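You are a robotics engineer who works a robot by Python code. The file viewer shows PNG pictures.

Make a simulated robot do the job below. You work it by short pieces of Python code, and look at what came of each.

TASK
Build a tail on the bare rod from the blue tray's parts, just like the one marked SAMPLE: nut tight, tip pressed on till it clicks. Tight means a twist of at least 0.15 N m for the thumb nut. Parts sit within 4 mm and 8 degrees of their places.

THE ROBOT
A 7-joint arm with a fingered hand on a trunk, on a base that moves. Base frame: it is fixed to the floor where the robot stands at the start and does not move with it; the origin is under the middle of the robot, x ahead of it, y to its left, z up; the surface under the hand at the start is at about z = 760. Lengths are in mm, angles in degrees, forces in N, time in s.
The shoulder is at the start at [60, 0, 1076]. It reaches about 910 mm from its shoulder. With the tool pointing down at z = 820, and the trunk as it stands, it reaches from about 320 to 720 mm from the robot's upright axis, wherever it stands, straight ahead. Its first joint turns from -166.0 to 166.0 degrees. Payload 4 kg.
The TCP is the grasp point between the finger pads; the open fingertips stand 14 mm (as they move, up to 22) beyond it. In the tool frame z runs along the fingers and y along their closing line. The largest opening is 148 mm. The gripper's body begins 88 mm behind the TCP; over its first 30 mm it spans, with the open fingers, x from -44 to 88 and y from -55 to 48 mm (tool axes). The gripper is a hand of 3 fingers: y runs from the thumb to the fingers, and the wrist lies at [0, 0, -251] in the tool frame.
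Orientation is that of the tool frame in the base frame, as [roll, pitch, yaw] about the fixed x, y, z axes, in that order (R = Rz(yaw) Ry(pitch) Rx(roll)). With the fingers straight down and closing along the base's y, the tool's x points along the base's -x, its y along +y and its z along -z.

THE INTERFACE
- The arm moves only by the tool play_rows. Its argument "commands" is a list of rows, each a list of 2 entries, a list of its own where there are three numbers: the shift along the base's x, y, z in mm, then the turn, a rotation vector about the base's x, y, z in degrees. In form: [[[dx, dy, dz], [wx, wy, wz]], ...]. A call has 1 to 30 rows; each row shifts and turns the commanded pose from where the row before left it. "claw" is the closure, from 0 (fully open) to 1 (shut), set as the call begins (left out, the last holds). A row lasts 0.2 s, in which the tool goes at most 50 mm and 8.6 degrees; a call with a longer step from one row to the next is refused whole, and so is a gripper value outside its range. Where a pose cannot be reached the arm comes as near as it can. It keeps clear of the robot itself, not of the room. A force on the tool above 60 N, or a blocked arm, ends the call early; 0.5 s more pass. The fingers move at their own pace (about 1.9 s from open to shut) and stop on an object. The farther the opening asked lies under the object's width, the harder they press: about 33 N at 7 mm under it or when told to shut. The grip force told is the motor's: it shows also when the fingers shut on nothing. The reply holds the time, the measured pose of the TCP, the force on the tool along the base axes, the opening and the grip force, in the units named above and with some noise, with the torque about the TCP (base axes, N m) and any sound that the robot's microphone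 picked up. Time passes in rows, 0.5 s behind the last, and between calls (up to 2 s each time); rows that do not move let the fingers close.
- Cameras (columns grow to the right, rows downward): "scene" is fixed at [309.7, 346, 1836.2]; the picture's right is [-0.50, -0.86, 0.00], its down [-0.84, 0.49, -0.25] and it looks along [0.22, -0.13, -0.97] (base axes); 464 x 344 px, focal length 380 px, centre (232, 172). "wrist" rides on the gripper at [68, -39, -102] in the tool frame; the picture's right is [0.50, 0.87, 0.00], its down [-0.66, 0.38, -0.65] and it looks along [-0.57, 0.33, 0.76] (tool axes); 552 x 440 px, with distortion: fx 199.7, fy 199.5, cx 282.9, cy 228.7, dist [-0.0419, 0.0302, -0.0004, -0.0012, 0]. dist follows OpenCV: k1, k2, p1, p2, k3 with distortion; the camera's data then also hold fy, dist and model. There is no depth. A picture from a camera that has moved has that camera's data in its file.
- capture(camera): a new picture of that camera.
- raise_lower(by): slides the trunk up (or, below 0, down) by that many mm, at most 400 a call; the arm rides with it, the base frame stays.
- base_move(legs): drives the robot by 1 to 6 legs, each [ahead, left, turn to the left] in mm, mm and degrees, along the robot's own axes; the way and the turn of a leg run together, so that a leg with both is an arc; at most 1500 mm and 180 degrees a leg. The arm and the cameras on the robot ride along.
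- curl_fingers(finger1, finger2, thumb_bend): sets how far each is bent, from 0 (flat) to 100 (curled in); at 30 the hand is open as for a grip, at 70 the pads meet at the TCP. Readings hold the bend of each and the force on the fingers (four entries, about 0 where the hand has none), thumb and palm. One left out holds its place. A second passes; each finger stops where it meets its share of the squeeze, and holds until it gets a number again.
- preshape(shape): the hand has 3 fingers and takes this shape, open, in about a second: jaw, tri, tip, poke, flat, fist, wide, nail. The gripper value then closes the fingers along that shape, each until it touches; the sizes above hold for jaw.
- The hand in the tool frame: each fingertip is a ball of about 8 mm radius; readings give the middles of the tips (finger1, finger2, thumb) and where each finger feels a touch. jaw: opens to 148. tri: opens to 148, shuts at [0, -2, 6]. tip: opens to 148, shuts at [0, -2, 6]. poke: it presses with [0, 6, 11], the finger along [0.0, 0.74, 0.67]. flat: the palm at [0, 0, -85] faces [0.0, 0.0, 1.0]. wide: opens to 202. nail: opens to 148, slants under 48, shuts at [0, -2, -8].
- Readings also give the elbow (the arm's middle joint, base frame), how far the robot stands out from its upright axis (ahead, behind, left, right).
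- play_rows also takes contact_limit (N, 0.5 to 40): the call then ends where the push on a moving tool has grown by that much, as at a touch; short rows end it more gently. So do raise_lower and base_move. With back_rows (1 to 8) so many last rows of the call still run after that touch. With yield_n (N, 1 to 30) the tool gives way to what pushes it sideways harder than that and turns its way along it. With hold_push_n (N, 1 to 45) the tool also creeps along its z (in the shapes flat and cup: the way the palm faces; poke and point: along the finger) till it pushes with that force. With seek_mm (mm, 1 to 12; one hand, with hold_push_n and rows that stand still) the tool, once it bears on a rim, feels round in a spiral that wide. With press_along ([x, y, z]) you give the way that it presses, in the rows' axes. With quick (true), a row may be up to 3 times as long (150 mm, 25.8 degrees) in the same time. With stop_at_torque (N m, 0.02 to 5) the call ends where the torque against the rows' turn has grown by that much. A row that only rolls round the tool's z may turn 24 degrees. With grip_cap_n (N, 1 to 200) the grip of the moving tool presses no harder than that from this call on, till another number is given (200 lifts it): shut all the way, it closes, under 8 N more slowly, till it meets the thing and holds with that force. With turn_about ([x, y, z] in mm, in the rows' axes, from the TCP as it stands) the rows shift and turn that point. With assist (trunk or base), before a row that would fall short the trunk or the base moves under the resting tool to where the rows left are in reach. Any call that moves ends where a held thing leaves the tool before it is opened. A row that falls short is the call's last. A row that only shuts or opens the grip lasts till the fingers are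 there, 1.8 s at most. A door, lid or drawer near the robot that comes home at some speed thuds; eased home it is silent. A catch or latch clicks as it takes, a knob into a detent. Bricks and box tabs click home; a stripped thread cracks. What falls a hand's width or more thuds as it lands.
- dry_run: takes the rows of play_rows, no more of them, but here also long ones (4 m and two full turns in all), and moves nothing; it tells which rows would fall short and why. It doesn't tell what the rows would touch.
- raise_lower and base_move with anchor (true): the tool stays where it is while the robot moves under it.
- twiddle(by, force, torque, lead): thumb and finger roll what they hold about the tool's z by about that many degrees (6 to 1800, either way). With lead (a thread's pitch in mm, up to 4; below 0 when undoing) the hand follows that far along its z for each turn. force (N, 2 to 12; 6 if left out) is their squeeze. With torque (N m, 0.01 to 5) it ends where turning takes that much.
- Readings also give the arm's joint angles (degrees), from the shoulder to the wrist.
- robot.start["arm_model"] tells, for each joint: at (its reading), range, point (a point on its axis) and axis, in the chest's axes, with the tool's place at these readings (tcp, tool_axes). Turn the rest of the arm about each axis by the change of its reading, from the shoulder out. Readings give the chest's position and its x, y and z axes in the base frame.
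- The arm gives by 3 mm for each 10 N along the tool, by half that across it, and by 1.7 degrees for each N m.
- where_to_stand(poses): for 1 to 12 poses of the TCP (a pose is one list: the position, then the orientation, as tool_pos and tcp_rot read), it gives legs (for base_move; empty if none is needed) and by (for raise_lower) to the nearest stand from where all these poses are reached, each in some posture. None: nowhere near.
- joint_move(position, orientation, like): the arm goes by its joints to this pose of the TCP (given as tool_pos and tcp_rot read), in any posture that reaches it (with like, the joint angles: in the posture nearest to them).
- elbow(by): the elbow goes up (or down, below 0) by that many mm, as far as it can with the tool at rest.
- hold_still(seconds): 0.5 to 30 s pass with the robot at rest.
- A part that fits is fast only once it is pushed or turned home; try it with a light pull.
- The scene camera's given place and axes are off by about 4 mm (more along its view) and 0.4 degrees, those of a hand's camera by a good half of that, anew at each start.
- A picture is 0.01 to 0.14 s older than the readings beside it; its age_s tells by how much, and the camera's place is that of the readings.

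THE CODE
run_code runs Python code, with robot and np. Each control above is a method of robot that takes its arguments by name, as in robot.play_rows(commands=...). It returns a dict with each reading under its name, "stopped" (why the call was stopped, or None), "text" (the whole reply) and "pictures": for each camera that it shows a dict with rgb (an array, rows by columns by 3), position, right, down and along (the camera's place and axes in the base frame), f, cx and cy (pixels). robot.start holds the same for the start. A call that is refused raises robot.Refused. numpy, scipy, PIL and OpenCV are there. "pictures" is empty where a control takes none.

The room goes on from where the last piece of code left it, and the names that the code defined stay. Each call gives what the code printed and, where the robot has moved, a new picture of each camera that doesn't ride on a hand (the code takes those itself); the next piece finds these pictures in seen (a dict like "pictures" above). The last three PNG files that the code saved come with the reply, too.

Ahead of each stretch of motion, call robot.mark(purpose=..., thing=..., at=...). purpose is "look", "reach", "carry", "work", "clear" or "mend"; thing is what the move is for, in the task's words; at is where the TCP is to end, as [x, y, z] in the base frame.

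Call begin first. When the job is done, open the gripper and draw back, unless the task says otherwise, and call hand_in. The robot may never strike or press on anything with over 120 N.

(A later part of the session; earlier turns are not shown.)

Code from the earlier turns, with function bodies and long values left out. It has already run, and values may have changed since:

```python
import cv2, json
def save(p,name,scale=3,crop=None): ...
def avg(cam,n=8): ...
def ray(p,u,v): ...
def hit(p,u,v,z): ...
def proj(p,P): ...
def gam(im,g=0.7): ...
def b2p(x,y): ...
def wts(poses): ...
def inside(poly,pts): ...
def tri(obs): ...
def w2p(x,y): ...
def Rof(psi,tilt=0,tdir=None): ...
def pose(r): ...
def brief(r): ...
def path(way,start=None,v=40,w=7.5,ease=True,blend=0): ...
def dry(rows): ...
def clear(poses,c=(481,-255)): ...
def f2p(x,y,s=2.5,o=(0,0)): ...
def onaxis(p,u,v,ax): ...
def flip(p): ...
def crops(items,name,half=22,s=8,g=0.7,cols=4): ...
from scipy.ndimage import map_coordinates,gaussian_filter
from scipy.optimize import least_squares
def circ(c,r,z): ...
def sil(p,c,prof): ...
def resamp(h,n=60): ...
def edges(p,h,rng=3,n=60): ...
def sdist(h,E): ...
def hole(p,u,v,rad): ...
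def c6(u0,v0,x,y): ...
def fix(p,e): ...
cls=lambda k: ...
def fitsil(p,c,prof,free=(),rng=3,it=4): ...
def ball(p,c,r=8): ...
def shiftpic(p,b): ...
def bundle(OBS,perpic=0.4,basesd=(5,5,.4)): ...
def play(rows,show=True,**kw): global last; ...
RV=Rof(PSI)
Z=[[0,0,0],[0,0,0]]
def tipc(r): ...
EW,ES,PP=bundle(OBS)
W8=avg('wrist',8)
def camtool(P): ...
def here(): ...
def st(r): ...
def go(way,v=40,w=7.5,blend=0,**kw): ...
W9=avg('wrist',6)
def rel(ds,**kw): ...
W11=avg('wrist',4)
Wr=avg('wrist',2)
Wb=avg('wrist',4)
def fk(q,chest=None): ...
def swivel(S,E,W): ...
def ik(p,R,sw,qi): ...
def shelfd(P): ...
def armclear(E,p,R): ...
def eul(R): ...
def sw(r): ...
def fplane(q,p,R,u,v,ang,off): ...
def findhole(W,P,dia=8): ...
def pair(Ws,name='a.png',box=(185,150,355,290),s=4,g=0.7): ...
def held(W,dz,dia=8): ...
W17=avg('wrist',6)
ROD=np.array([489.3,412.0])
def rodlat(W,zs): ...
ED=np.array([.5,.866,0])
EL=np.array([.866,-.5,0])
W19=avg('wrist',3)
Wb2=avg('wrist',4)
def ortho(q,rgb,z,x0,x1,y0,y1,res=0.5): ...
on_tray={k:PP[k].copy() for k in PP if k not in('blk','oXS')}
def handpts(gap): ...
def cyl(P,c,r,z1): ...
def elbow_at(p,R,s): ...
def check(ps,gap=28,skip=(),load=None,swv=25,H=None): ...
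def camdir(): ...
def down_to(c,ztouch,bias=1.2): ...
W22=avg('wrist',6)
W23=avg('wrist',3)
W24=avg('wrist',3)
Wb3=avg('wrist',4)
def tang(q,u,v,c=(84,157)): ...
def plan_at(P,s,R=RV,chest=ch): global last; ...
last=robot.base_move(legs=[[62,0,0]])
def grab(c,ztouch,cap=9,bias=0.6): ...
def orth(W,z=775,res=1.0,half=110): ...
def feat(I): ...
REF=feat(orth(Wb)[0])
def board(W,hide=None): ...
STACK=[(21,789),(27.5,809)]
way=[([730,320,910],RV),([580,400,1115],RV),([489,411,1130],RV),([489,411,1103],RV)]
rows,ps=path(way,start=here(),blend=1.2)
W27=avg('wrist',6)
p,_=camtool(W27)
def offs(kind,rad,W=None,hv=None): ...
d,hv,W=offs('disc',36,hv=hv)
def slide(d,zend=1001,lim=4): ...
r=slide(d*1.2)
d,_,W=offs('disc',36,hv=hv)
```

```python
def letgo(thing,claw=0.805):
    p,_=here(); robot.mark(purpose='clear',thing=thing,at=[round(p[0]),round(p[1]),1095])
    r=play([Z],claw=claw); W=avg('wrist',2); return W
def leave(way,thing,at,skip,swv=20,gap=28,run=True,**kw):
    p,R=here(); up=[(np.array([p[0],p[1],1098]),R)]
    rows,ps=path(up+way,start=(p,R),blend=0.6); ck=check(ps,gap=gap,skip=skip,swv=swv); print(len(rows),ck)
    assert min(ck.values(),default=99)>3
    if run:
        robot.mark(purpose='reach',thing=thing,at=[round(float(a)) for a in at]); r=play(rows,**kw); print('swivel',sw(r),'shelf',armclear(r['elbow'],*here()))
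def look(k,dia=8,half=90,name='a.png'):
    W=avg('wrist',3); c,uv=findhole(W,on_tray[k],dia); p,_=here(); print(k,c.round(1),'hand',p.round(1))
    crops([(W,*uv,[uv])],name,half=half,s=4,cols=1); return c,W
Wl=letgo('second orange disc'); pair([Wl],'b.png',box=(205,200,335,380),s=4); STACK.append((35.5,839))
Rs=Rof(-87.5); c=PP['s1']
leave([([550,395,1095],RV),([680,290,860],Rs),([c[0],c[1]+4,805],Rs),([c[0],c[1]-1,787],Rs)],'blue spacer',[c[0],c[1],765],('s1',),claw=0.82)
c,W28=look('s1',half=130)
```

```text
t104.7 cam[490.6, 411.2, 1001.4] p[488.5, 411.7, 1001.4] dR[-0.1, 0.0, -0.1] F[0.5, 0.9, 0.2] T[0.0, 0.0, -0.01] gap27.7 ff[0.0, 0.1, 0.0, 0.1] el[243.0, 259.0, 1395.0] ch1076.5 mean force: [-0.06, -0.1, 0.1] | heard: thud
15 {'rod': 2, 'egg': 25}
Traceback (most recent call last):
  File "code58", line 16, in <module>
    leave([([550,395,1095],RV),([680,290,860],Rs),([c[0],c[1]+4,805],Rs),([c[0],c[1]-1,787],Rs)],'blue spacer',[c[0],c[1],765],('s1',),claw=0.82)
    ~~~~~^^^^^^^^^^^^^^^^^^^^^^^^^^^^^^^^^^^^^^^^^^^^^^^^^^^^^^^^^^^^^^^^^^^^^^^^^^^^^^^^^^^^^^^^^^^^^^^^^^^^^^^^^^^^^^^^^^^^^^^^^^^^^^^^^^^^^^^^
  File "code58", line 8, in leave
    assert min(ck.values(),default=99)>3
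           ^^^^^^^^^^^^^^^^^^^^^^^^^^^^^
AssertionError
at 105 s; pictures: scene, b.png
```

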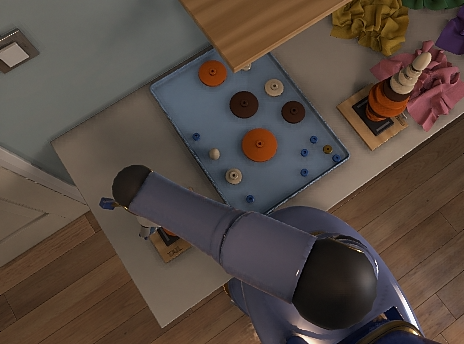

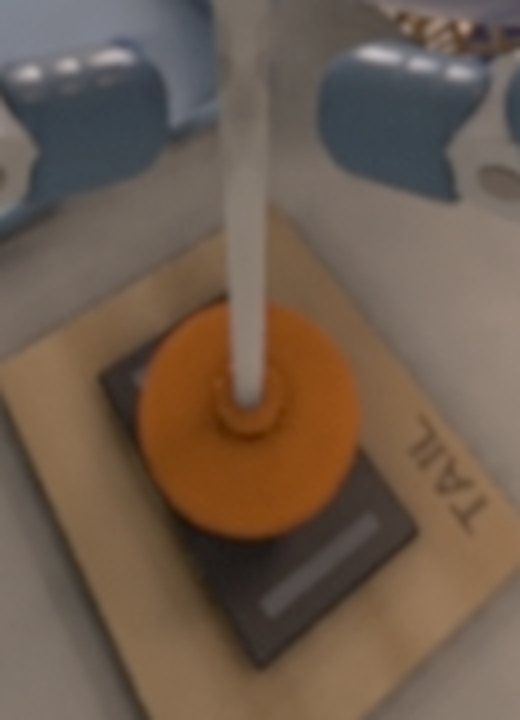

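```python
_hp=handpts
def handpts(gap):
    H=_hp(gap); H[-1,3]=40; return H
def leave(way,thing,at,skip,swv=20,gap=28,run=True,**kw):
    p,R=here(); up=[(np.array([p[0],p[1],1106]),R)]
    rows,ps=path(up+way,start=(p,R),blend=0.6); ck=check(ps,gap=gap,skip=skip,swv=swv); print(len(rows),ck)
    assert min(ck.values(),default=99)>3
    if run:
        robot.mark(purpose='reach',thing=thing,at=[round(float(a)) for a in at]); r=play(rows,**kw); print('swivel',sw(r),'shelf',armclear(r['elbow'],*here()))
leave([([550,395,1100],RV),([680,290,860],Rs),([c[0],c[1]+4,805],Rs),([c[0],c[1]-1,787],Rs)],'blue spacer',[c[0],c[1],765],('s1',),claw=0.82)
c,W28=look('s1',half=130)
```

```text
15 {'rod': 9, 'egg': 25}
t108.2 cam[690.1, 239.8, 785.9] p[689.6, 240.8, 787.8] dR[0.0, 0.2, 32.6] F[0.5, 0.5, -0.9] T[0.02, 0.04, 0.0] gap27.3 ff[0.0, 0.1, 0.0, 0.0] el[460.0, 289.0, 1263.0] ch1076.8 
swivel 23 shelf 69.0
s1 [690.2 241.1 774.6] hand [690.1 239.8 785.9]
at 108 s; pictures: scene, a.png
```

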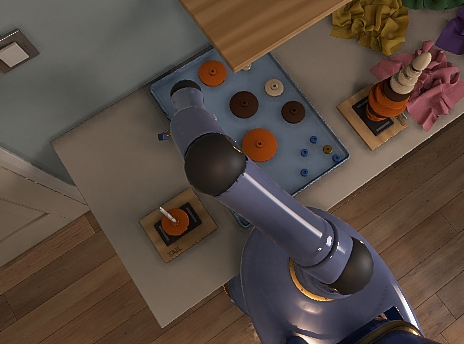

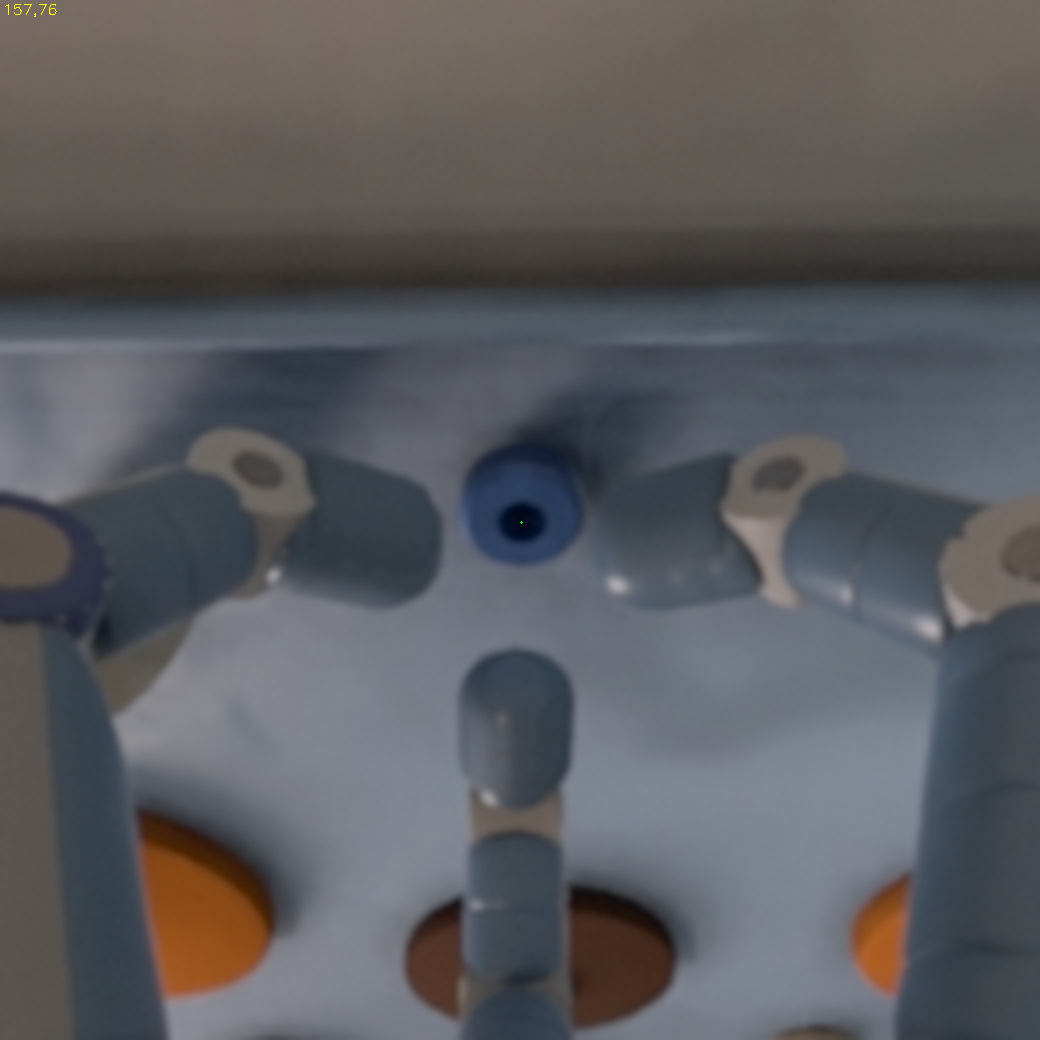

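```python
r=grab(c,764,bias=-1.0); Wa=avg('wrist',2)
robot.mark(purpose='carry',thing='blue spacer',at=[489,411,1000])
r=rel([(0,0,6),(0,0,10),(0,2,14)])
W29=avg('wrist',3); pair([Wa,W29]); del on_tray['s1']
```

```text
t110.3 cam[690.2, 241.3, 762.7] p[689.6, 240.8, 763.2] dR[0.0, 0.2, 32.6] F[0.4, 0.0, 1.5] T[0.02, 0.01, 0.02] gap27.2 ff[0.2, 1.0, 0.1, 0.1] el[469.0, 288.0, 1248.0] ch1076.8 stopped in row 8: the force on the tool changed by as much as was asked; the commanded pose now lies on the row's line, as far along as the tool got
t112.2 cam[689.8, 241.4, 762.6] p[689.6, 242.2, 762.2] dR[0.1, 0.2, 32.6] F[0.6, -0.8, 1.9] T[0.0, -0.01, 0.0] gap19.1 ff[7.1, 7.4, 7.4, 0.0] el[472.0, 288.0, 1247.0] ch1076.9 mean force: [-0.04, -0.15, 2.89]
(array([ 0.55      , -0.78927126, -9.26666667]), np.float64(16.01268044220032)) [[10.4, 5.4, -6.4], [-10.7, 3.4, -6.9], [-0.3, -10.9, -8.0]]
t113.3 cam[688.7, 241.4, 791.7] p[688.2, 242.7, 792.9] dR[0.0, 0.1, 32.5] F[0.7, 0.5, -0.8] T[0.02, 0.0, 0.04] gap19.1 ff[5.5, 6.4, 7.2, 0.0] el[458.0, 287.0, 1266.0] ch1076.8
at 113 s; pictures: scene, a.png
```

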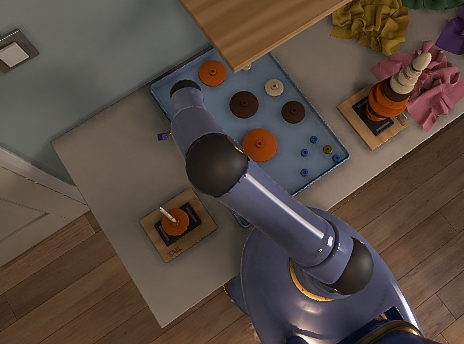

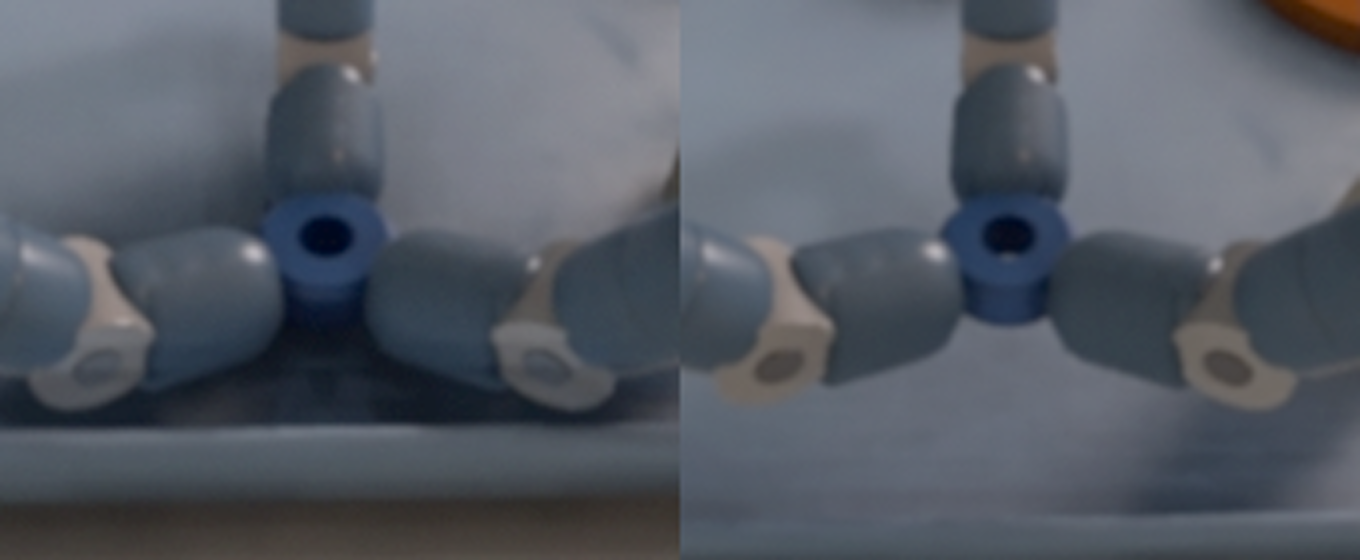

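```python
def carry(way,kind,rad,swv=20,skip=()):
    z1=1096 if kind=='disc' else 1086
    way=way+[([489.5,411.5,z1+26],RV),([489.5,411.5,z1],RV)]
    rows,ps=path(way,start=here(),blend=0.9); ck=check(ps,gap=19,load=(rad,12 if kind=='disc' else 0),swv=swv,skip=skip); print(len(rows),ck)
    assert min(ck.values(),default=99)>3
    r=play(rows,grip_cap_n=12); assert 15<r['finger_gap']<50 and not r['stopped']; return r
def thread(kind,rad,zend=1001):
    zs=1062.5 if kind=='disc' else 1052
    d,hv,W=offs(kind,rad); pics=[W]
    if np.linalg.norm(d)>1.3:
        rel([(d[0],d[1],-3),(0,0,-3)]); d,_,W=offs(kind,rad,hv=hv)
    for i in range(4):
        r=slide(d*(1.2 if i else 1),zend,lim=3.5 if i==0 else 4); d,_,W=offs(kind,rad,hv=hv)
        if not r['stopped'] or here()[0][2]<zend+4: break
        if np.linalg.norm(d)<0.35 and here()[0][2]>zs-4: break
    pics.append(W); pair(pics,box=(205,80,335,330),s=4); return here()[0][2]<zend+4
carry([([670,290,880],Rs),([560,395,1100],RV)],'sp',11)
ok=thread('sp',11); print(ok)
```

```text
13 {'rod': 12, 'egg': 26}
t116.2 cam[491.1, 415.3, 1085.9] p[491.7, 416.0, 1086.2] dR[0.1, 0.0, 0.0] F[-0.4, 0.1, 0.0] T[0.02, -0.02, 0.02] gap18.7 ff[8.2, 7.9, 10.2, 0.1] el[240.0, 225.0, 1408.0] ch1077.3 
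  hole off the rod: side -1.4 depth 3.9 (z 1085.9)
t117.1 cam[489.9, 409.7, 1079.7] p[488.8, 409.4, 1080.3] dR[0.1, 0.1, 0.1] F[-0.6, 0.7, -0.5] T[0.01, 0.01, -0.03] gap18.7 ff[8.2, 7.9, 10.3, 0.0] el[235.0, 219.0, 1408.0] ch1077.3 
  hole off the rod: side -0.1 depth -0.4 (z 1079.7)
t121.2 cam[491.4, 410.4, 1001.6] p[489.3, 411.3, 1001.9] dR[0.2, 0.1, 0.1] F[0.7, -0.4, -1.5] T[0.0, -0.01, -0.02] gap18.7 ff[9.1, 8.3, 9.1, 0.1] el[245.0, 255.0, 1400.0] ch1077.3 
  hole off the rod: side 0.1 depth -0.3 (z 1001.6)
True
at 121 s; pictures: scene, a.png
```

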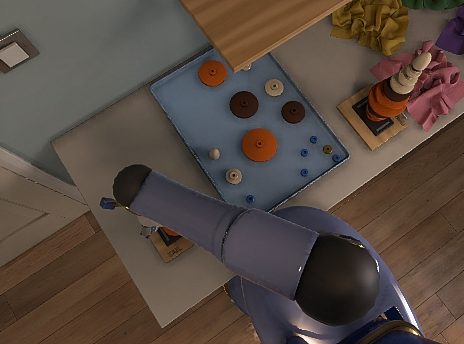

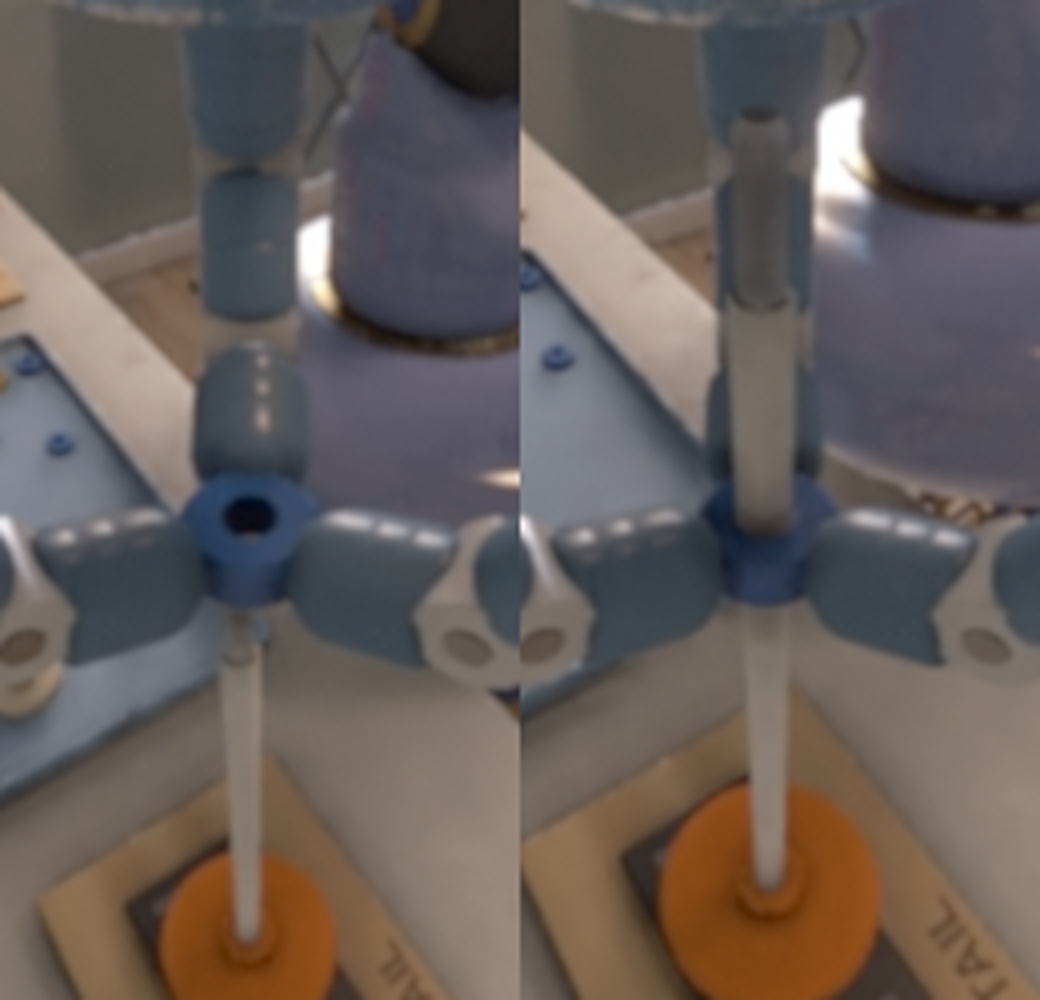

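```python
Wl=letgo('blue spacer'); pair([Wl],'b.png',box=(205,200,335,380),s=4); STACK.append((11,849))
SAMP=np.array([482,-245.])
def armall(E,p,R):
    S_=np.array(last['chest position'])+[60,0,0]; W=p+R@[0,0,-251]; t=np.linspace(0,1,25)[:,None]; E=np.array(E,float)
    P=np.vstack([S_+(E-S_)*t,E+(W-E)*t]); k=np.r_[np.full(25,60.),np.linspace(58,40,25)]
    samp=np.min([cyl(P,SAMP,r,z)-k for r,z in((52,900),(44,930),(36,960),(30,990),(24,1020),(18,1120))])
    rod=np.min([cyl(P,ROD,r,z)-k for r,z in[(4,1074)]+STACK])
    return dict(shelf=armclear(E,p,R),sample=round(samp),rod=round(rod))
for s in(-85,-100,-110):
    for P in([590,67,800],[650,67,792],[706,67,790],[706,67,776],[700,140,783],[685,205,785],[660,265,820],[620,320,900]):
        P=np.array(P,float); E,_=elbow_at(P,RV,s); print(s,P,E.round(),armall(E,P,RV))
print(last['joint angles'])
for psi in(-120,-90,-60):
    q,c=ik(np.array([590,67,800.]),Rof(psi),-100,np.array([60,100,90,100,-90,90,120.])); print(psi,q.round(),c)
    q,c=ik(np.array([706,67,776.]),Rof(psi),-100,q); print(psi,q.round(),c)
    q,c=ik(np.array([660,265,820.]),Rof(psi),-100,q); print(psi,q.round(),c)
```

```text
t122.5 cam[491.3, 410.6, 1001.7] p[489.3, 411.5, 1001.9] dR[0.2, 0.1, 0.1] F[0.0, -0.6, -0.8] T[0.01, 0.0, -0.01] gap28.4 ff[0.0, 0.0, 0.1, 0.1] el[245.0, 255.0, 1400.0] ch1077.3 mean force: [-0.04, 0.06, -0.07] | heard: thud
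-85 [590.  67. 800.] [ 351. -151. 1087.] {'shelf': np.float64(37.0), 'sample': 84, 'rod': 315}
-85 [650.  67. 792.] [ 392. -128. 1081.] {'shelf': np.float64(11.0), 'sample': 70, 'rod': 316}
-85 [706.  67. 790.] [ 429. -100. 1077.] {'shelf': np.float64(6.0), 'sample': 76, 'rod': 316}
-85 [706.  67. 776.] [ 430. -100. 1070.] {'shelf': np.float64(18.0), 'sample': 77, 'rod': 316}
-85 [700. 140. 783.] [ 457.  -73. 1074.] {'shelf': np.float64(11.0), 'sample': 96, 'rod': 300}
-85 [685. 205. 785.] [ 480.  -45. 1076.] {'shelf': np.float64(11.0), 'sample': 122, 'rod': 241}
-85 [660. 265. 820.] [ 499.  -17. 1095.] {'shelf': np.float64(16.0), 'sample': 151, 'rod': 181}
-85 [620. 320. 900.] [ 510.   14. 1137.] {'shelf': np.float64(51.0), 'sample': 183, 'rod': 134}
-100 [590.  67. 800.] [ 347. -147. 1017.] {'shelf': np.float64(37.0), 'sample': 80, 'rod': 315}
-100 [650.  67. 792.] [ 388. -124. 1017.] {'shelf': np.float64(11.0), 'sample': 66, 'rod': 316}
-100 [706.  67. 790.] [ 426.  -97. 1021.] {'shelf': np.float64(12.0), 'sample': 72, 'rod': 316}
-100 [706.  67. 776.] [ 425.  -96. 1014.] {'shelf': np.float64(26.0), 'sample': 72, 'rod': 316}
-100 [700. 140. 783.] [ 452.  -70. 1017.] {'shelf': np.float64(19.0), 'sample': 90, 'rod': 300}
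-100 [685. 205. 785.] [ 475.  -43. 1016.] {'shelf': np.float64(24.0), 'sample': 114, 'rod': 241}
-100 [660. 265. 820.] [ 497.  -14. 1033.] {'shelf': np.float64(26.0), 'sample': 146, 'rod': 181}
-100 [620. 320. 900.] [ 518.   21. 1074.] {'shelf': np.float64(45.0), 'sample': 190, 'rod': 134}
-110 [590.  67. 800.] [ 347. -134.  972.] {'shelf': np.float64(37.0), 'sample': 78, 'rod': 315}
-110 [650.  67. 792.] [ 387. -113.  977.] {'shelf': np.float64(11.0), 'sample': 68, 'rod': 316}
-110 [706.  67. 790.] [425. -87. 985.] {'shelf': np.float64(12.0), 'sample': 74, 'rod': 316}
-110 [706.  67. 776.] [423. -86. 979.] {'shelf': np.float64(26.0), 'sample': 75, 'rod': 316}
-110 [700. 140. 783.] [449. -60. 979.] {'shelf': np.float64(19.0), 'sample': 92, 'rod': 300}
-110 [685. 205. 785.] [471. -33. 978.] {'shelf': np.float64(32.0), 'sample': 115, 'rod': 241}
-110 [660. 265. 820.] [494.  -4. 993.] {'shelf': np.float64(37.0), 'sample': 147, 'rod': 181}
-110 [620. 320. 900.] [ 520.   33. 1033.] {'shelf': np.float64(47.0), 'sample': 195, 'rod': 134}
[-85.2, 13.5, -48.5, 114.4, 12.2, 57.0, 90.7]
-120 [ 72. 101.  92. 120. -98.  97. 108.] 6.481055127934351e-24
-120 [  56.  101.   93.   93. -101.   93.   96.] 4.666059466610161e-26
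-120 [ 37.  98.  96. 104. -97.  97. 126.] 9.366358167417297e-26
-90 [ 72. 101.  92. 120. -98.  97.  78.] 2.8567808195208144e-26
-90 [  56.  101.   93.   93. -101.   93.   66.] 6.843161515059085e-26
-90 [ 37.  98.  96. 104. -97.  97.  96.] 3.5398524687267174e-26
-60 [ 72. 101.  92. 120. -98.  97.  48.] 2.5158772851899484e-26
-60 [  56.  101.   93.   93. -101.   93.   36.] 4.069081950494446e-27
-60 [ 37.  98.  96. 104. -97.  97.  66.] 1.5681715536301936e-26
at 123 s; pictures: scene, b.png
```

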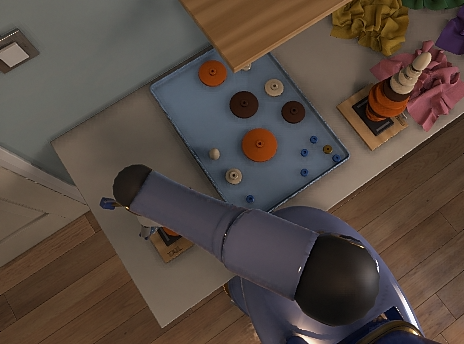

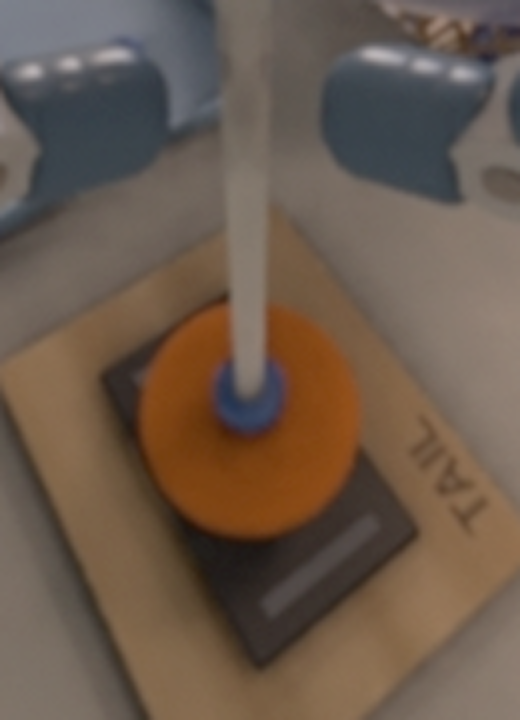

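```python
def jcheck(qa,qb,gap=28,skip=(),load=None,verbose=True):
    ps=[];m={}
    for t in np.linspace(0,1,15):
        a,b,pts,_=fk(qa+(qb-qa)*t); ps.append((a,b)); d=armall(pts[3],a,b)
        for k in d: m[k]=min(m.get(k,1e9),d[k])
        if verbose: print(a.round(),pts[3].round(),d,round(np.degrees(np.arccos(-b[2,2]))))
    ck=check(ps,gap=gap,skip=skip,load=load); ck.pop('shelf',0); H=handpts(gap)
    m['hand-shelf']=round(min((shelfd(a+H[:,:3]@b.T)-H[:,3]).min() for a,b in ps)); print('arm',m,'hand',ck)
leave([([520,330,1090],RV),([530,260,1000],RV)],'large brown disc',[706,67,776],('bL',),claw=0.81)
qn=np.array(last['joint angles']); print(qn)
Rl=Rof(-120,22,tdir=-10); tgt=np.array([680,70,825.]); q,c=ik(tgt,Rl,-100,np.array([60,100,90,100,-90,90,100.])); print(q.round(),c)
jcheck(qn,q)
```

```text
9 {'rod': 8}
t124.8 cam[527.1, 258.6, 999.1] p[526.3, 260.6, 1000.2] dR[-0.2, -0.1, 0.0] F[0.0, 0.2, 0.7] T[0.04, 0.0, 0.02] gap28.4 ff[0.1, 0.0, 0.0, 0.1] el[249.0, 190.0, 1411.0] ch1077.3 
swivel 4 shelf 131.0
[-72.1   4.7 -56.  123.4   4.6  54.1  73.4]
[  70.  100.   93.  121. -117.   87.  111.] 5.029173911684698e-26
[ 527.  260. 1000.] [ 252.  193. 1411.] {'shelf': np.float64(133.0), 'sample': 404, 'rod': 193} 0
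[520. 222. 974.] [ 274.  226. 1402.] {'shelf': np.float64(124.0), 'sample': 404, 'rod': 159} 14
[511. 183. 950.] [ 307.  249. 1388.] {'shelf': np.float64(117.0), 'sample': 404, 'rod': 126} 27
[503. 147. 926.] [ 347.  260. 1368.] {'shelf': np.float64(115.0), 'sample': 404, 'rod': 105} 38
[493. 117. 901.] [ 390.  258. 1344.] {'shelf': np.float64(121.0), 'sample': 404, 'rod': 97} 47
[484.  95. 872.] [ 431.  242. 1317.] {'shelf': np.float64(133.0), 'sample': 398, 'rod': 101} 53
[475.  82. 840.] [ 468.  214. 1287.] {'shelf': np.float64(127.0), 'sample': 380, 'rod': 112} 56
[468.  80. 804.] [ 496.  174. 1255.] {'shelf': np.float64(110.0), 'sample': 350, 'rod': 113} 55
[464.  90. 769.] [ 513.  127. 1222.] {'shelf': np.float64(90.0), 'sample': 307, 'rod': 111} 50
[469. 111. 739.] [ 517.   75. 1189.] {'shelf': np.float64(82.0), 'sample': 251, 'rod': 109} 42
[488. 138. 721.] [ 509.   21. 1154.] {'shelf': np.float64(88.0), 'sample': 192, 'rod': 122} 32
[524. 159. 720.] [ 487.  -30. 1120.] {'shelf': np.float64(98.0), 'sample': 137, 'rod': 144} 21
[575. 163. 737.] [ 454.  -76. 1087.] {'shelf': np.float64(92.0), 'sample': 93, 'rod': 180} 10
[633. 136. 774.] [ 410. -114. 1053.] {'shelf': np.float64(57.0), 'sample': 70, 'rod': 232} 11
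[680.  70. 825.] [ 358. -142. 1020.] {'shelf': np.float64(35.0), 'sample': 75, 'rod': 296} 22
arm {'shelf': np.float64(35.0), 'sample': 70, 'rod': 97, 'hand-shelf': 119} hand {'egg': -4, 'bL': 27, 'cM': -14, 'oL': -12, 's7': -8}
at 125 s; pictures: scene
```

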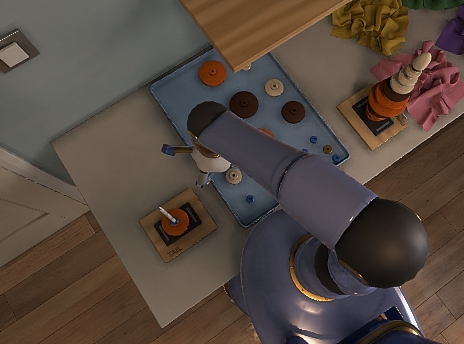

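```python
tm=np.array([580,150,900.]); Rm_=Rof(-120,5,tdir=-10); qm,c=ik(tm,Rm_,-40,np.array([20,45,50,110,-50,50,100.])); print(qm.round(),c)
Rl=Rof(-120,15,tdir=-10); tgt=np.array([665,72,815.]); q,c=ik(tgt,Rl,-100,np.array([60,100,90,100,-90,90,100.])); print(q.round(),c)
jcheck(qn,qm); jcheck(qm,q)
```

```text
[ 60.  41.  74. 127. -57.  50. 110.] 6.22099274237585e-26
[  68.  100.   93.  118. -110.   90.  109.] 3.9211603849486514e-25
[ 527.  260. 1000.] [ 252.  193. 1411.] {'shelf': np.float64(133.0), 'sample': 404, 'rod': 193} 0
[527. 241. 986.] [ 263.  204. 1408.] {'shelf': np.float64(124.0), 'sample': 404, 'rod': 179} 6
[527. 222. 970.] [ 278.  212. 1404.] {'shelf': np.float64(117.0), 'sample': 404, 'rod': 166} 11
[525. 204. 954.] [ 295.  216. 1399.] {'shelf': np.float64(111.0), 'sample': 404, 'rod': 155} 15
[523. 187. 938.] [ 314.  214. 1394.] {'shelf': np.float64(105.0), 'sample': 404, 'rod': 147} 19
[520. 174. 921.] [ 334.  208. 1387.] {'shelf': np.float64(101.0), 'sample': 403, 'rod': 142} 22
[517. 163. 905.] [ 353.  196. 1381.] {'shelf': np.float64(96.0), 'sample': 398, 'rod': 142} 23
[514. 155. 890.] [ 370.  179. 1374.] {'shelf': np.float64(91.0), 'sample': 389, 'rod': 145} 24
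[513. 151. 878.] [ 384.  157. 1367.] {'shelf': np.float64(86.0), 'sample': 377, 'rod': 151} 23
[514. 150. 867.] [ 393.  131. 1360.] {'shelf': np.float64(80.0), 'sample': 360, 'rod': 159} 22
[519. 151. 861.] [ 397.  101. 1353.] {'shelf': np.float64(73.0), 'sample': 341, 'rod': 168} 19
[528. 153. 860.] [ 396.   70. 1346.] {'shelf': np.float64(65.0), 'sample': 318, 'rod': 180} 15
[541. 155. 866.] [ 387.   38. 1339.] {'shelf': np.float64(58.0), 'sample': 293, 'rod': 194} 10
[559. 155. 879.] [ 372.    6. 1332.] {'shelf': np.float64(52.0), 'sample': 270, 'rod': 212} 4
[580. 150. 900.] [ 351.  -24. 1326.] {'shelf': np.float64(46.0), 'sample': 251, 'rod': 234} 5
arm {'shelf': np.float64(46.0), 'sample': 251, 'rod': 142, 'hand-shelf': 73} hand {}
[580. 150. 900.] [ 351.  -24. 1326.] {'shelf': np.float64(46.0), 'sample': 251, 'rod': 234} 5
[583. 147. 894.] [ 357.  -41. 1309.] {'shelf': np.float64(42.0), 'sample': 230, 'rod': 237} 5
[588. 144. 888.] [ 363.  -56. 1291.] {'shelf': np.float64(38.0), 'sample': 207, 'rod': 240} 5
[593. 140. 882.] [ 368.  -70. 1272.] {'shelf': np.float64(34.0), 'sample': 184, 'rod': 244} 5
[599. 137. 876.] [ 372.  -83. 1252.] {'shelf': np.float64(30.0), 'sample': 161, 'rod': 248} 6
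[606. 132. 870.] [ 375.  -95. 1231.] {'shelf': np.float64(27.0), 'sample': 140, 'rod': 252} 6
[613. 128. 865.] [ 377. -106. 1209.] {'shelf': np.float64(24.0), 'sample': 120, 'rod': 256} 7
[620. 123. 859.] [ 379. -115. 1187.] {'shelf': np.float64(22.0), 'sample': 102, 'rod': 261} 8
[628. 118. 854.] [ 379. -123. 1164.] {'shelf': np.float64(20.0), 'sample': 88, 'rod': 266} 9
[636. 112. 848.] [ 379. -129. 1140.] {'shelf': np.float64(18.0), 'sample': 79, 'rod': 272} 10
[643. 105. 842.] [ 377. -134. 1116.] {'shelf': np.float64(17.0), 'sample': 74, 'rod': 278} 11
[650.  98. 836.] [ 375. -138. 1093.] {'shelf': np.float64(17.0), 'sample': 73, 'rod': 284} 13
[656.  90. 830.] [ 373. -139. 1069.] {'shelf': np.float64(18.0), 'sample': 74, 'rod': 290} 14
[661.  81. 823.] [ 369. -139. 1045.] {'shelf': np.float64(20.0), 'sample': 73, 'rod': 297} 14
[665.  72. 815.] [ 365. -138. 1021.] {'shelf': np.float64(24.0), 'sample': 72, 'rod': 303} 15
arm {'shelf': np.float64(17.0), 'sample': 72, 'rod': 234, 'hand-shelf': 73} hand {'bL': 37}
at 125 s; pictures: none, as the robot has not moved
```

```python
def jm(p,R,s,qi,run=True):
    q,c=ik(np.array(p,float),R,s,np.array(qi,float)); assert c<1; jcheck(np.array(last['joint angles']),q,verbose=False,load=LOAD)
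    if run:
        r=robot.joint_move(position=[float(a) for a in p],orientation=eul(R),like=q.round(1).tolist()); globals()['last']=r; print(st(r),r['joint angles'],sw(r),armall(r['elbow'],*here()))
LOAD=None
jm([565,145,900],Rm_,-42,qm)
Rl=Rof(-120,20,tdir=-10)
jm([668,72,812],Rl,-100,q)
W30=avg('wrist',3); save(gam(flip(W30)),'a.png',2)
```

```text
arm {'shelf': np.float64(60.0), 'sample': 245, 'rod': 141, 'hand-shelf': 84} hand {}
t128.8 cam[564.8, 144.9, 899.6] p[564.8, 145.4, 900.6] dR[-0.7, -4.9, 0.2] F[-0.7, -0.5, 0.6] T[0.06, -0.01, -0.01] gap28.0 ff[0.0, 0.0, 0.1, 0.1] el[335.0, -19.0, 1335.0] ch1076.4  [63.2, 38.2, 75.2, 130.3, -55.5, 48.3, 108.5] -38 {'shelf': np.float64(60.0), 'sample': 261, 'rod': 236}
arm {'shelf': np.float64(35.0), 'sample': 76, 'rod': 235, 'hand-shelf': 83} hand {'bL': 32, 'oL': 37}
t131.1 cam[668.8, 71.5, 812.0] p[668.3, 72.1, 812.0] dR[-3.3, -19.5, 0.3] F[-0.3, 0.0, 0.0] T[-0.05, -0.04, 0.01] gap28.0 ff[0.0, 0.1, 0.1, 0.1] el[356.0, -145.0, 1038.0] ch1074.5  [70.0, 96.6, 89.2, 122.1, -113.4, 83.4, 112.4] -95 {'shelf': np.float64(42.0), 'sample': 78, 'rod': 296}
at 131 s; pictures: scene, a.png
```

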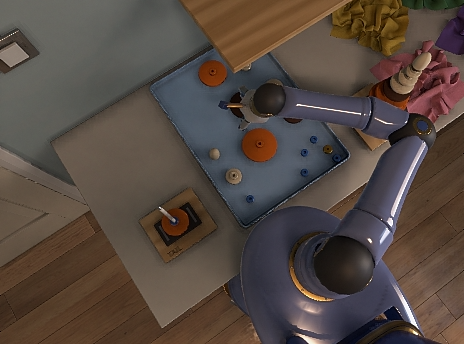

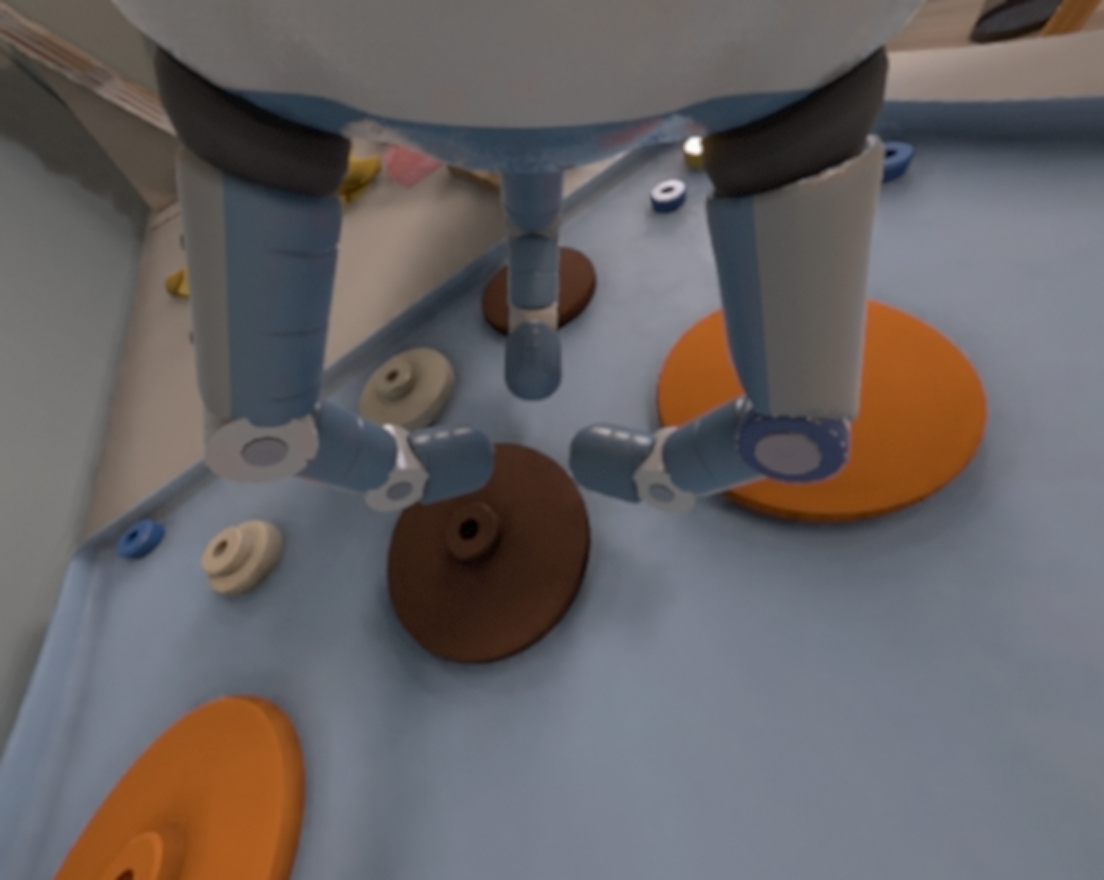

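```python
c,uv=findhole(W30,PP['bL']); print(c)
r=go([([c[0]-2,c[1],792],Rof(-120,16,tdir=-10))],v=20); print(sw(r),armall(r['elbow'],*here()))
assert sw(r)<-88
r=go([([c[0],c[1],788],RV)],v=15,w=4); print(sw(r),armall(r['elbow'],*here()))
c,W31=look('bL')
```

```text
[706.17237887  67.45236107 783.89537177]
t132.3 cam[702.7, 66.0, 790.7] p[702.7, 67.1, 790.9] dR[-2.8, -16.0, -0.2] F[0.2, 0.8, 0.1] T[-0.04, 0.0, -0.01] gap28.0 ff[0.0, 0.1, 0.0, 0.0] el[389.0, -132.0, 1033.0] ch1074.6 
-94 {'shelf': np.float64(25.0), 'sample': 63, 'rod': 317}
t133.8 cam[705.8, 68.1, 789.1] p[705.9, 68.6, 788.8] dR[-0.1, 0.1, -0.0] F[-0.5, -0.5, 0.2] T[0.0, 0.04, 0.02] gap28.0 ff[0.0, 0.0, 0.1, 0.0] el[427.0, -100.0, 1042.0] ch1076.2 
-94 {'shelf': np.float64(13.0), 'sample': 73, 'rod': 316}
bL [704.7  66.8 783.9] hand [705.8  68.1 789.1]
at 134 s; pictures: scene, a.png
```

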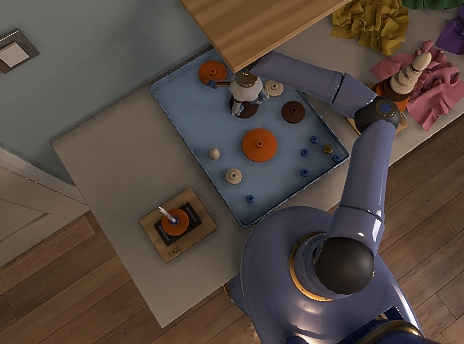

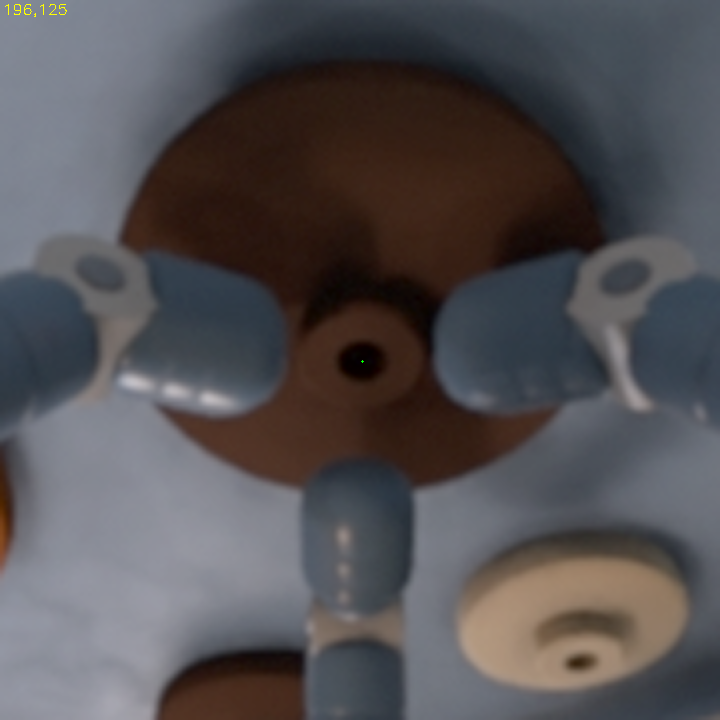

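```python
r=grab(c,775.5); del on_tray['bL']
way=[([706,72,784],RV),([702,140,785],RV),([690,200,787],RV),([672,262,815],RV),([630,320,900],RV)]
rows,ps=path(way,start=here(),blend=0.4,v=35); print(check(ps,gap=19,load=(43,12),swv=-94))
for s in(-94,-80): print([armall(elbow_at(p,R,s)[0],p,R)['shelf'] for p,R in ps])
print([p.round().tolist() for p,R in ps])
```

```text
t135.7 cam[707.0, 66.7, 774.9] p[706.2, 69.0, 775.7] dR[-0.1, 0.0, -0.2] F[0.9, -0.4, 0.8] T[0.01, 0.0, -0.01] gap28.4 ff[0.9, 0.1, 0.2, 0.0] el[426.0, -96.0, 1034.0] ch1079.0 stopped in row 7: the force on the tool changed by as much as was asked; the commanded pose now lies on the row's line, as far along as the tool got
t137.7 cam[705.6, 67.6, 773.7] p[705.4, 68.7, 774.0] dR[-0.1, 0.0, -0.1] F[-0.8, 0.0, 2.5] T[-0.01, 0.02, 0.02] gap19.4 ff[6.7, 6.5, 7.2, 0.0] el[426.0, -97.0, 1032.0] ch1079.0 mean force: [-0.08, -0.23, 3.09]
(array([ 0.23303691, -0.66818785, -8.9       ]), np.float64(16.54040329554405)) [[9.0, 4.7, -7.5], [-10.4, 4.0, -6.6], [-1.5, -11.7, -6.8]]
{'shelf': 13, 'egg': 11, 'cL': 36, 'oL': 38}
[np.float64(26.0), np.float64(19.0), np.float64(16.0), np.float64(16.0), np.float64(15.0), np.float64(14.0), np.float64(13.0), np.float64(16.0), np.float64(19.0), np.float64(27.0), np.float64(37.0), np.float64(41.0)]
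[np.float64(16.0), np.float64(9.0), np.float64(6.0), np.float64(4.0), np.float64(3.0), np.float64(1.0), np.float64(0.0), np.float64(7.0), np.float64(18.0), np.float64(30.0), np.float64(44.0), np.float64(51.0)]
[[706.0, 68.0, 774.0], [706.0, 77.0, 782.0], [704.0, 108.0, 785.0], [701.0, 140.0, 785.0], [696.0, 172.0, 786.0], [689.0, 204.0, 789.0], [681.0, 232.0, 802.0], [672.0, 260.0, 816.0], [660.0, 278.0, 839.0], [648.0, 295.0, 864.0], [636.0, 312.0, 889.0], [630.0, 320.0, 900.0]]
at 138 s; pictures: scene
```

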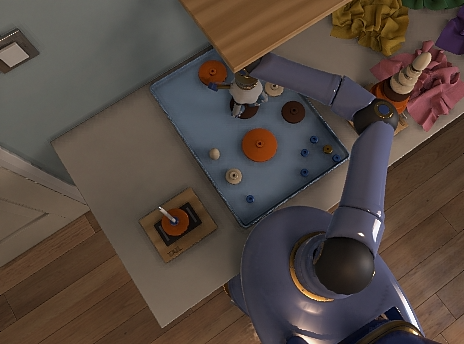

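```python
robot.mark(purpose='carry',thing='large brown disc',at=[489,411,1000])
r=rel([(0,0,6),(0,12,3),(-2,25,0),(-4,30,0),(-5,30,0),(-4,22,0)]); print(sw(r),armall(r['elbow'],*here()),r['joint angles'])
W32=avg('wrist',2); pair([W32],box=(155,150,385,330),s=4)
way=[([688,225,795],RV),([672,268,825],RV),([630,330,900],RV),([570,395,1100],RV),([489.5,411.5,1122],RV),([489.5,411.5,1096],RV)]
rows,ps=path(way,start=here(),blend=0.6); print(check(ps,gap=19,load=(43,12),swv=sw(r)))
for s in(sw(r),sw(r)+20): print([armall(elbow_at(p,R,s)[0],p,R)['shelf'] for p,R in ps])
dry(rows)
```

```text
t139.3 cam[691.0, 184.5, 780.2] p[692.7, 185.7, 780.6] dR[-0.1, 0.0, -0.1] F[-0.4, 0.6, 0.0] T[0.01, 0.0, 0.02] gap18.9 ff[6.4, 5.9, 6.9, 0.1] el[469.0, -48.0, 1033.0] ch1079.3 
-96 {'shelf': np.float64(22.0), 'sample': 113, 'rod': 260} [44.5, 98.1, 89.6, 98.1, -98.1, 90.9, 113.7]
{'rod': 10, 'shelf': 13, 'egg': 13}
[np.float64(22.0), np.float64(19.0), np.float64(14.0), np.float64(15.0), np.float64(22.0), np.float64(33.0), np.float64(43.0), np.float64(52.0), np.float64(65.0), np.float64(78.0), np.float64(92.0), np.float64(104.0), np.float64(112.0), np.float64(116.0), np.float64(113.0), np.float64(106.0)]
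[np.float64(5.0), np.float64(0.0), np.float64(-3.0), np.float64(7.0), np.float64(23.0), np.float64(41.0), np.float64(61.0), np.float64(81.0), np.float64(103.0), np.float64(125.0), np.float64(145.0), np.float64(164.0), np.float64(178.0), np.float64(185.0), np.float64(185.0), np.float64(178.0)]
DRY every row is in reach
fingertips at the last pose, as now bent (base frame): [[506.0, 414.0, 1108.0], [481.0, 400.0, 1108.0], [481.0, 429.0, 1108.0]]
at 139 s; pictures: scene, a.png
```

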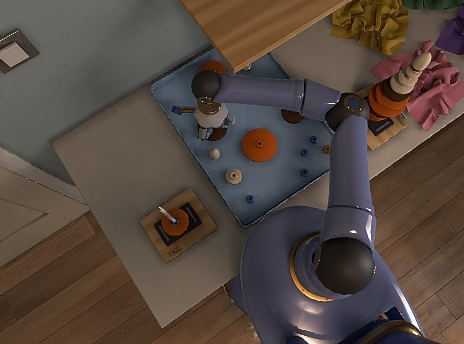

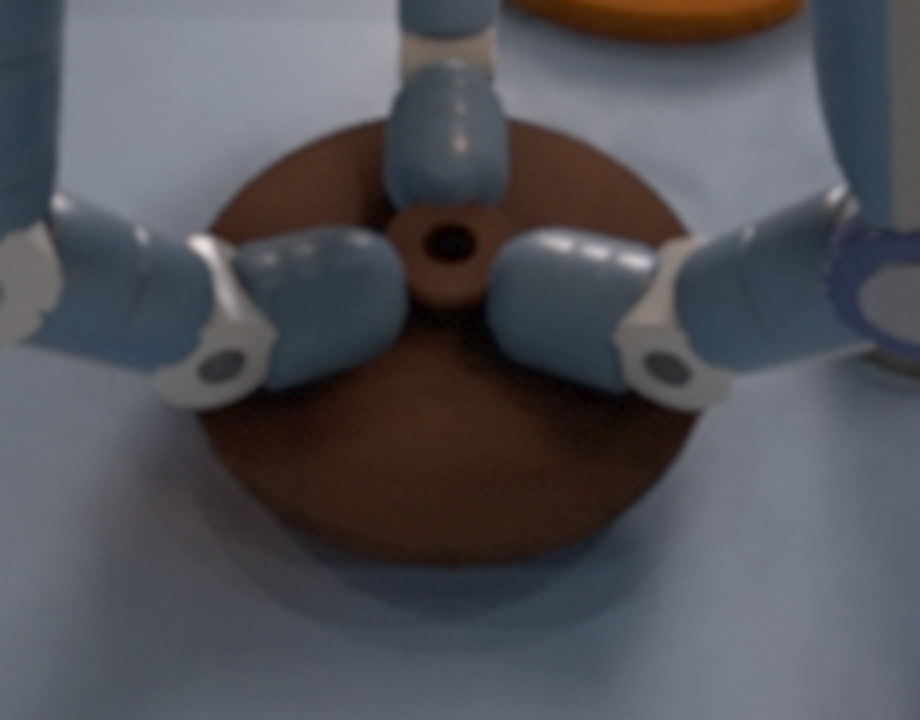

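```python
way=[([687,218,797],RV),([670,268,824],RV),([625,335,900],RV),([580,395,1112],RV),([489.5,411.5,1124],RV),([489.5,411.5,1096],RV)]
rows,ps=path(way,start=here(),blend=0.6); print(check(ps,gap=19,load=(43,12),swv=sw(r)))
r=play(rows,grip_cap_n=12); print(sw(r),r['joint angles']); assert not r['stopped']
W33=avg('wrist',4); d,hv,_=offs('disc',43,W33); print(hv,RV@tipc(r)[0],board(W33,43),rodlat(W33,np.arange(860,920,10))[0]); pair([W33],box=(165,150,375,380),s=4)
```

```text
{'rod': 10, 'shelf': 12, 'egg': 11}
t142.8 cam[489.8, 413.3, 1100.4] p[490.4, 414.5, 1100.7] dR[-0.0, 0.1, -0.0] F[-0.5, -0.5, 0.3] T[0.04, 0.0, 0.03] gap18.3 ff[8.5, 8.3, 9.6, 0.0] el[442.0, 95.0, 1317.0] ch1078.7 
-59 [23.3, 46.0, 103.8, 102.5, -44.3, 91.0, 145.3]
  hole off the rod: side -0.0 depth 2.1 (z 1100.4)
[-1.59783582  0.55183243 10.4       ] [-0.87404894  0.66219375  8.9       ] (np.float64(-0.92), np.float64(-1.5), 9522) [-1.55 -1.55 -1.55 -1.65 -1.65 -1.55]
at 143 s; pictures: scene, a.png
```

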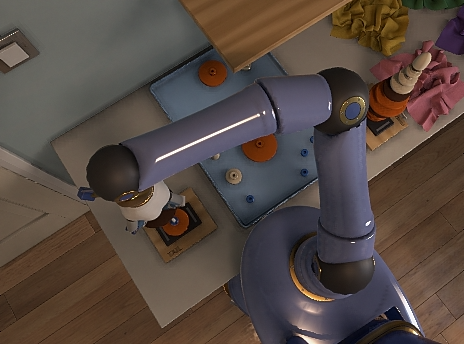

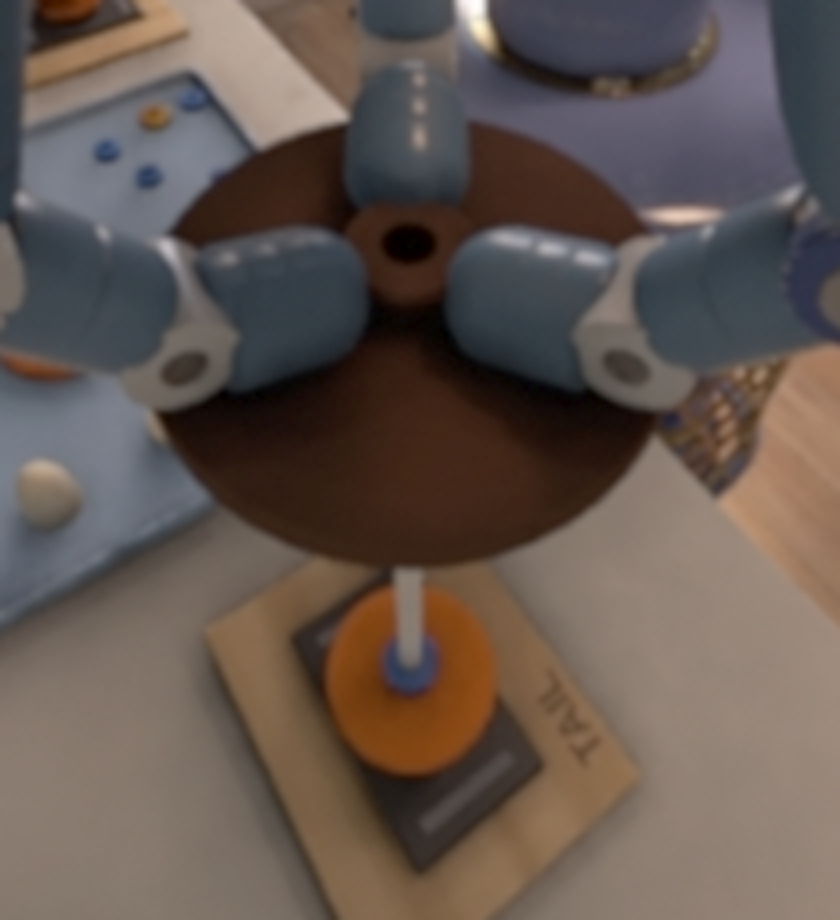

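```python
ok=thread('disc',43); print(ok,last['joint angles'])
```

```text
hole off the rod: side -0.0 depth 2.0 (z 1100.4)
t143.7 cam[490.1, 411.8, 1092.5] p[490.6, 412.3, 1093.0] dR[0.1, 0.2, 0.0] F[-0.3, 0.9, 0.6] T[-0.01, -0.03, -0.02] gap18.3 ff[8.5, 8.2, 9.6, 0.1] el[437.0, 91.0, 1319.0] ch1078.7 
  hole off the rod: side 0.7 depth -0.5 (z 1092.5)
t146.0 cam[490.9, 412.2, 1061.7] p[489.3, 413.1, 1063.0] dR[0.1, 0.0, -0.0] F[0.2, -0.3, 0.0] T[0.01, -0.02, 0.0] gap18.6 ff[9.3, 8.9, 9.0, 0.0] el[443.0, 93.0, 1314.0] ch1078.5 stopped in row 10: the force on the tool changed by as much as was asked; the commanded pose now lies on the row's line, as far along as the tool got
  hole off the rod: side -0.9 depth -0.3 (z 1061.7)
t147.1 cam[490.3, 412.5, 1061.5] p[491.2, 412.5, 1063.9] dR[0.1, 0.0, -0.0] F[0.3, -0.3, 0.9] T[0.01, -0.03, 0.0] gap18.6 ff[9.8, 9.6, 9.9, 0.1] el[443.0, 93.0, 1314.0] ch1078.6 stopped in row 4: the force on the tool changed by as much as was asked; the commanded pose now lies on the row's line, as far along as the tool got
  hole off the rod: side -0.3 depth -0.2 (z 1061.5)
t148.3 cam[490.6, 412.4, 1061.5] p[491.5, 412.4, 1063.9] dR[0.1, 0.0, -0.0] F[-0.4, 0.2, 1.5] T[-0.02, -0.02, 0.02] gap18.6 ff[9.8, 9.7, 10.0, 0.0] el[443.0, 90.0, 1316.0] ch1078.6 stopped in row 4: the force on the tool changed by as much as was asked; the commanded pose now lies on the row's line, as far along as the tool got
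  hole off the rod: side -0.1 depth -0.1 (z 1061.5)
False [24.0, 46.4, 100.3, 107.6, -45.5, 85.0, 145.7]
at 148 s; pictures: scene, a.png
```

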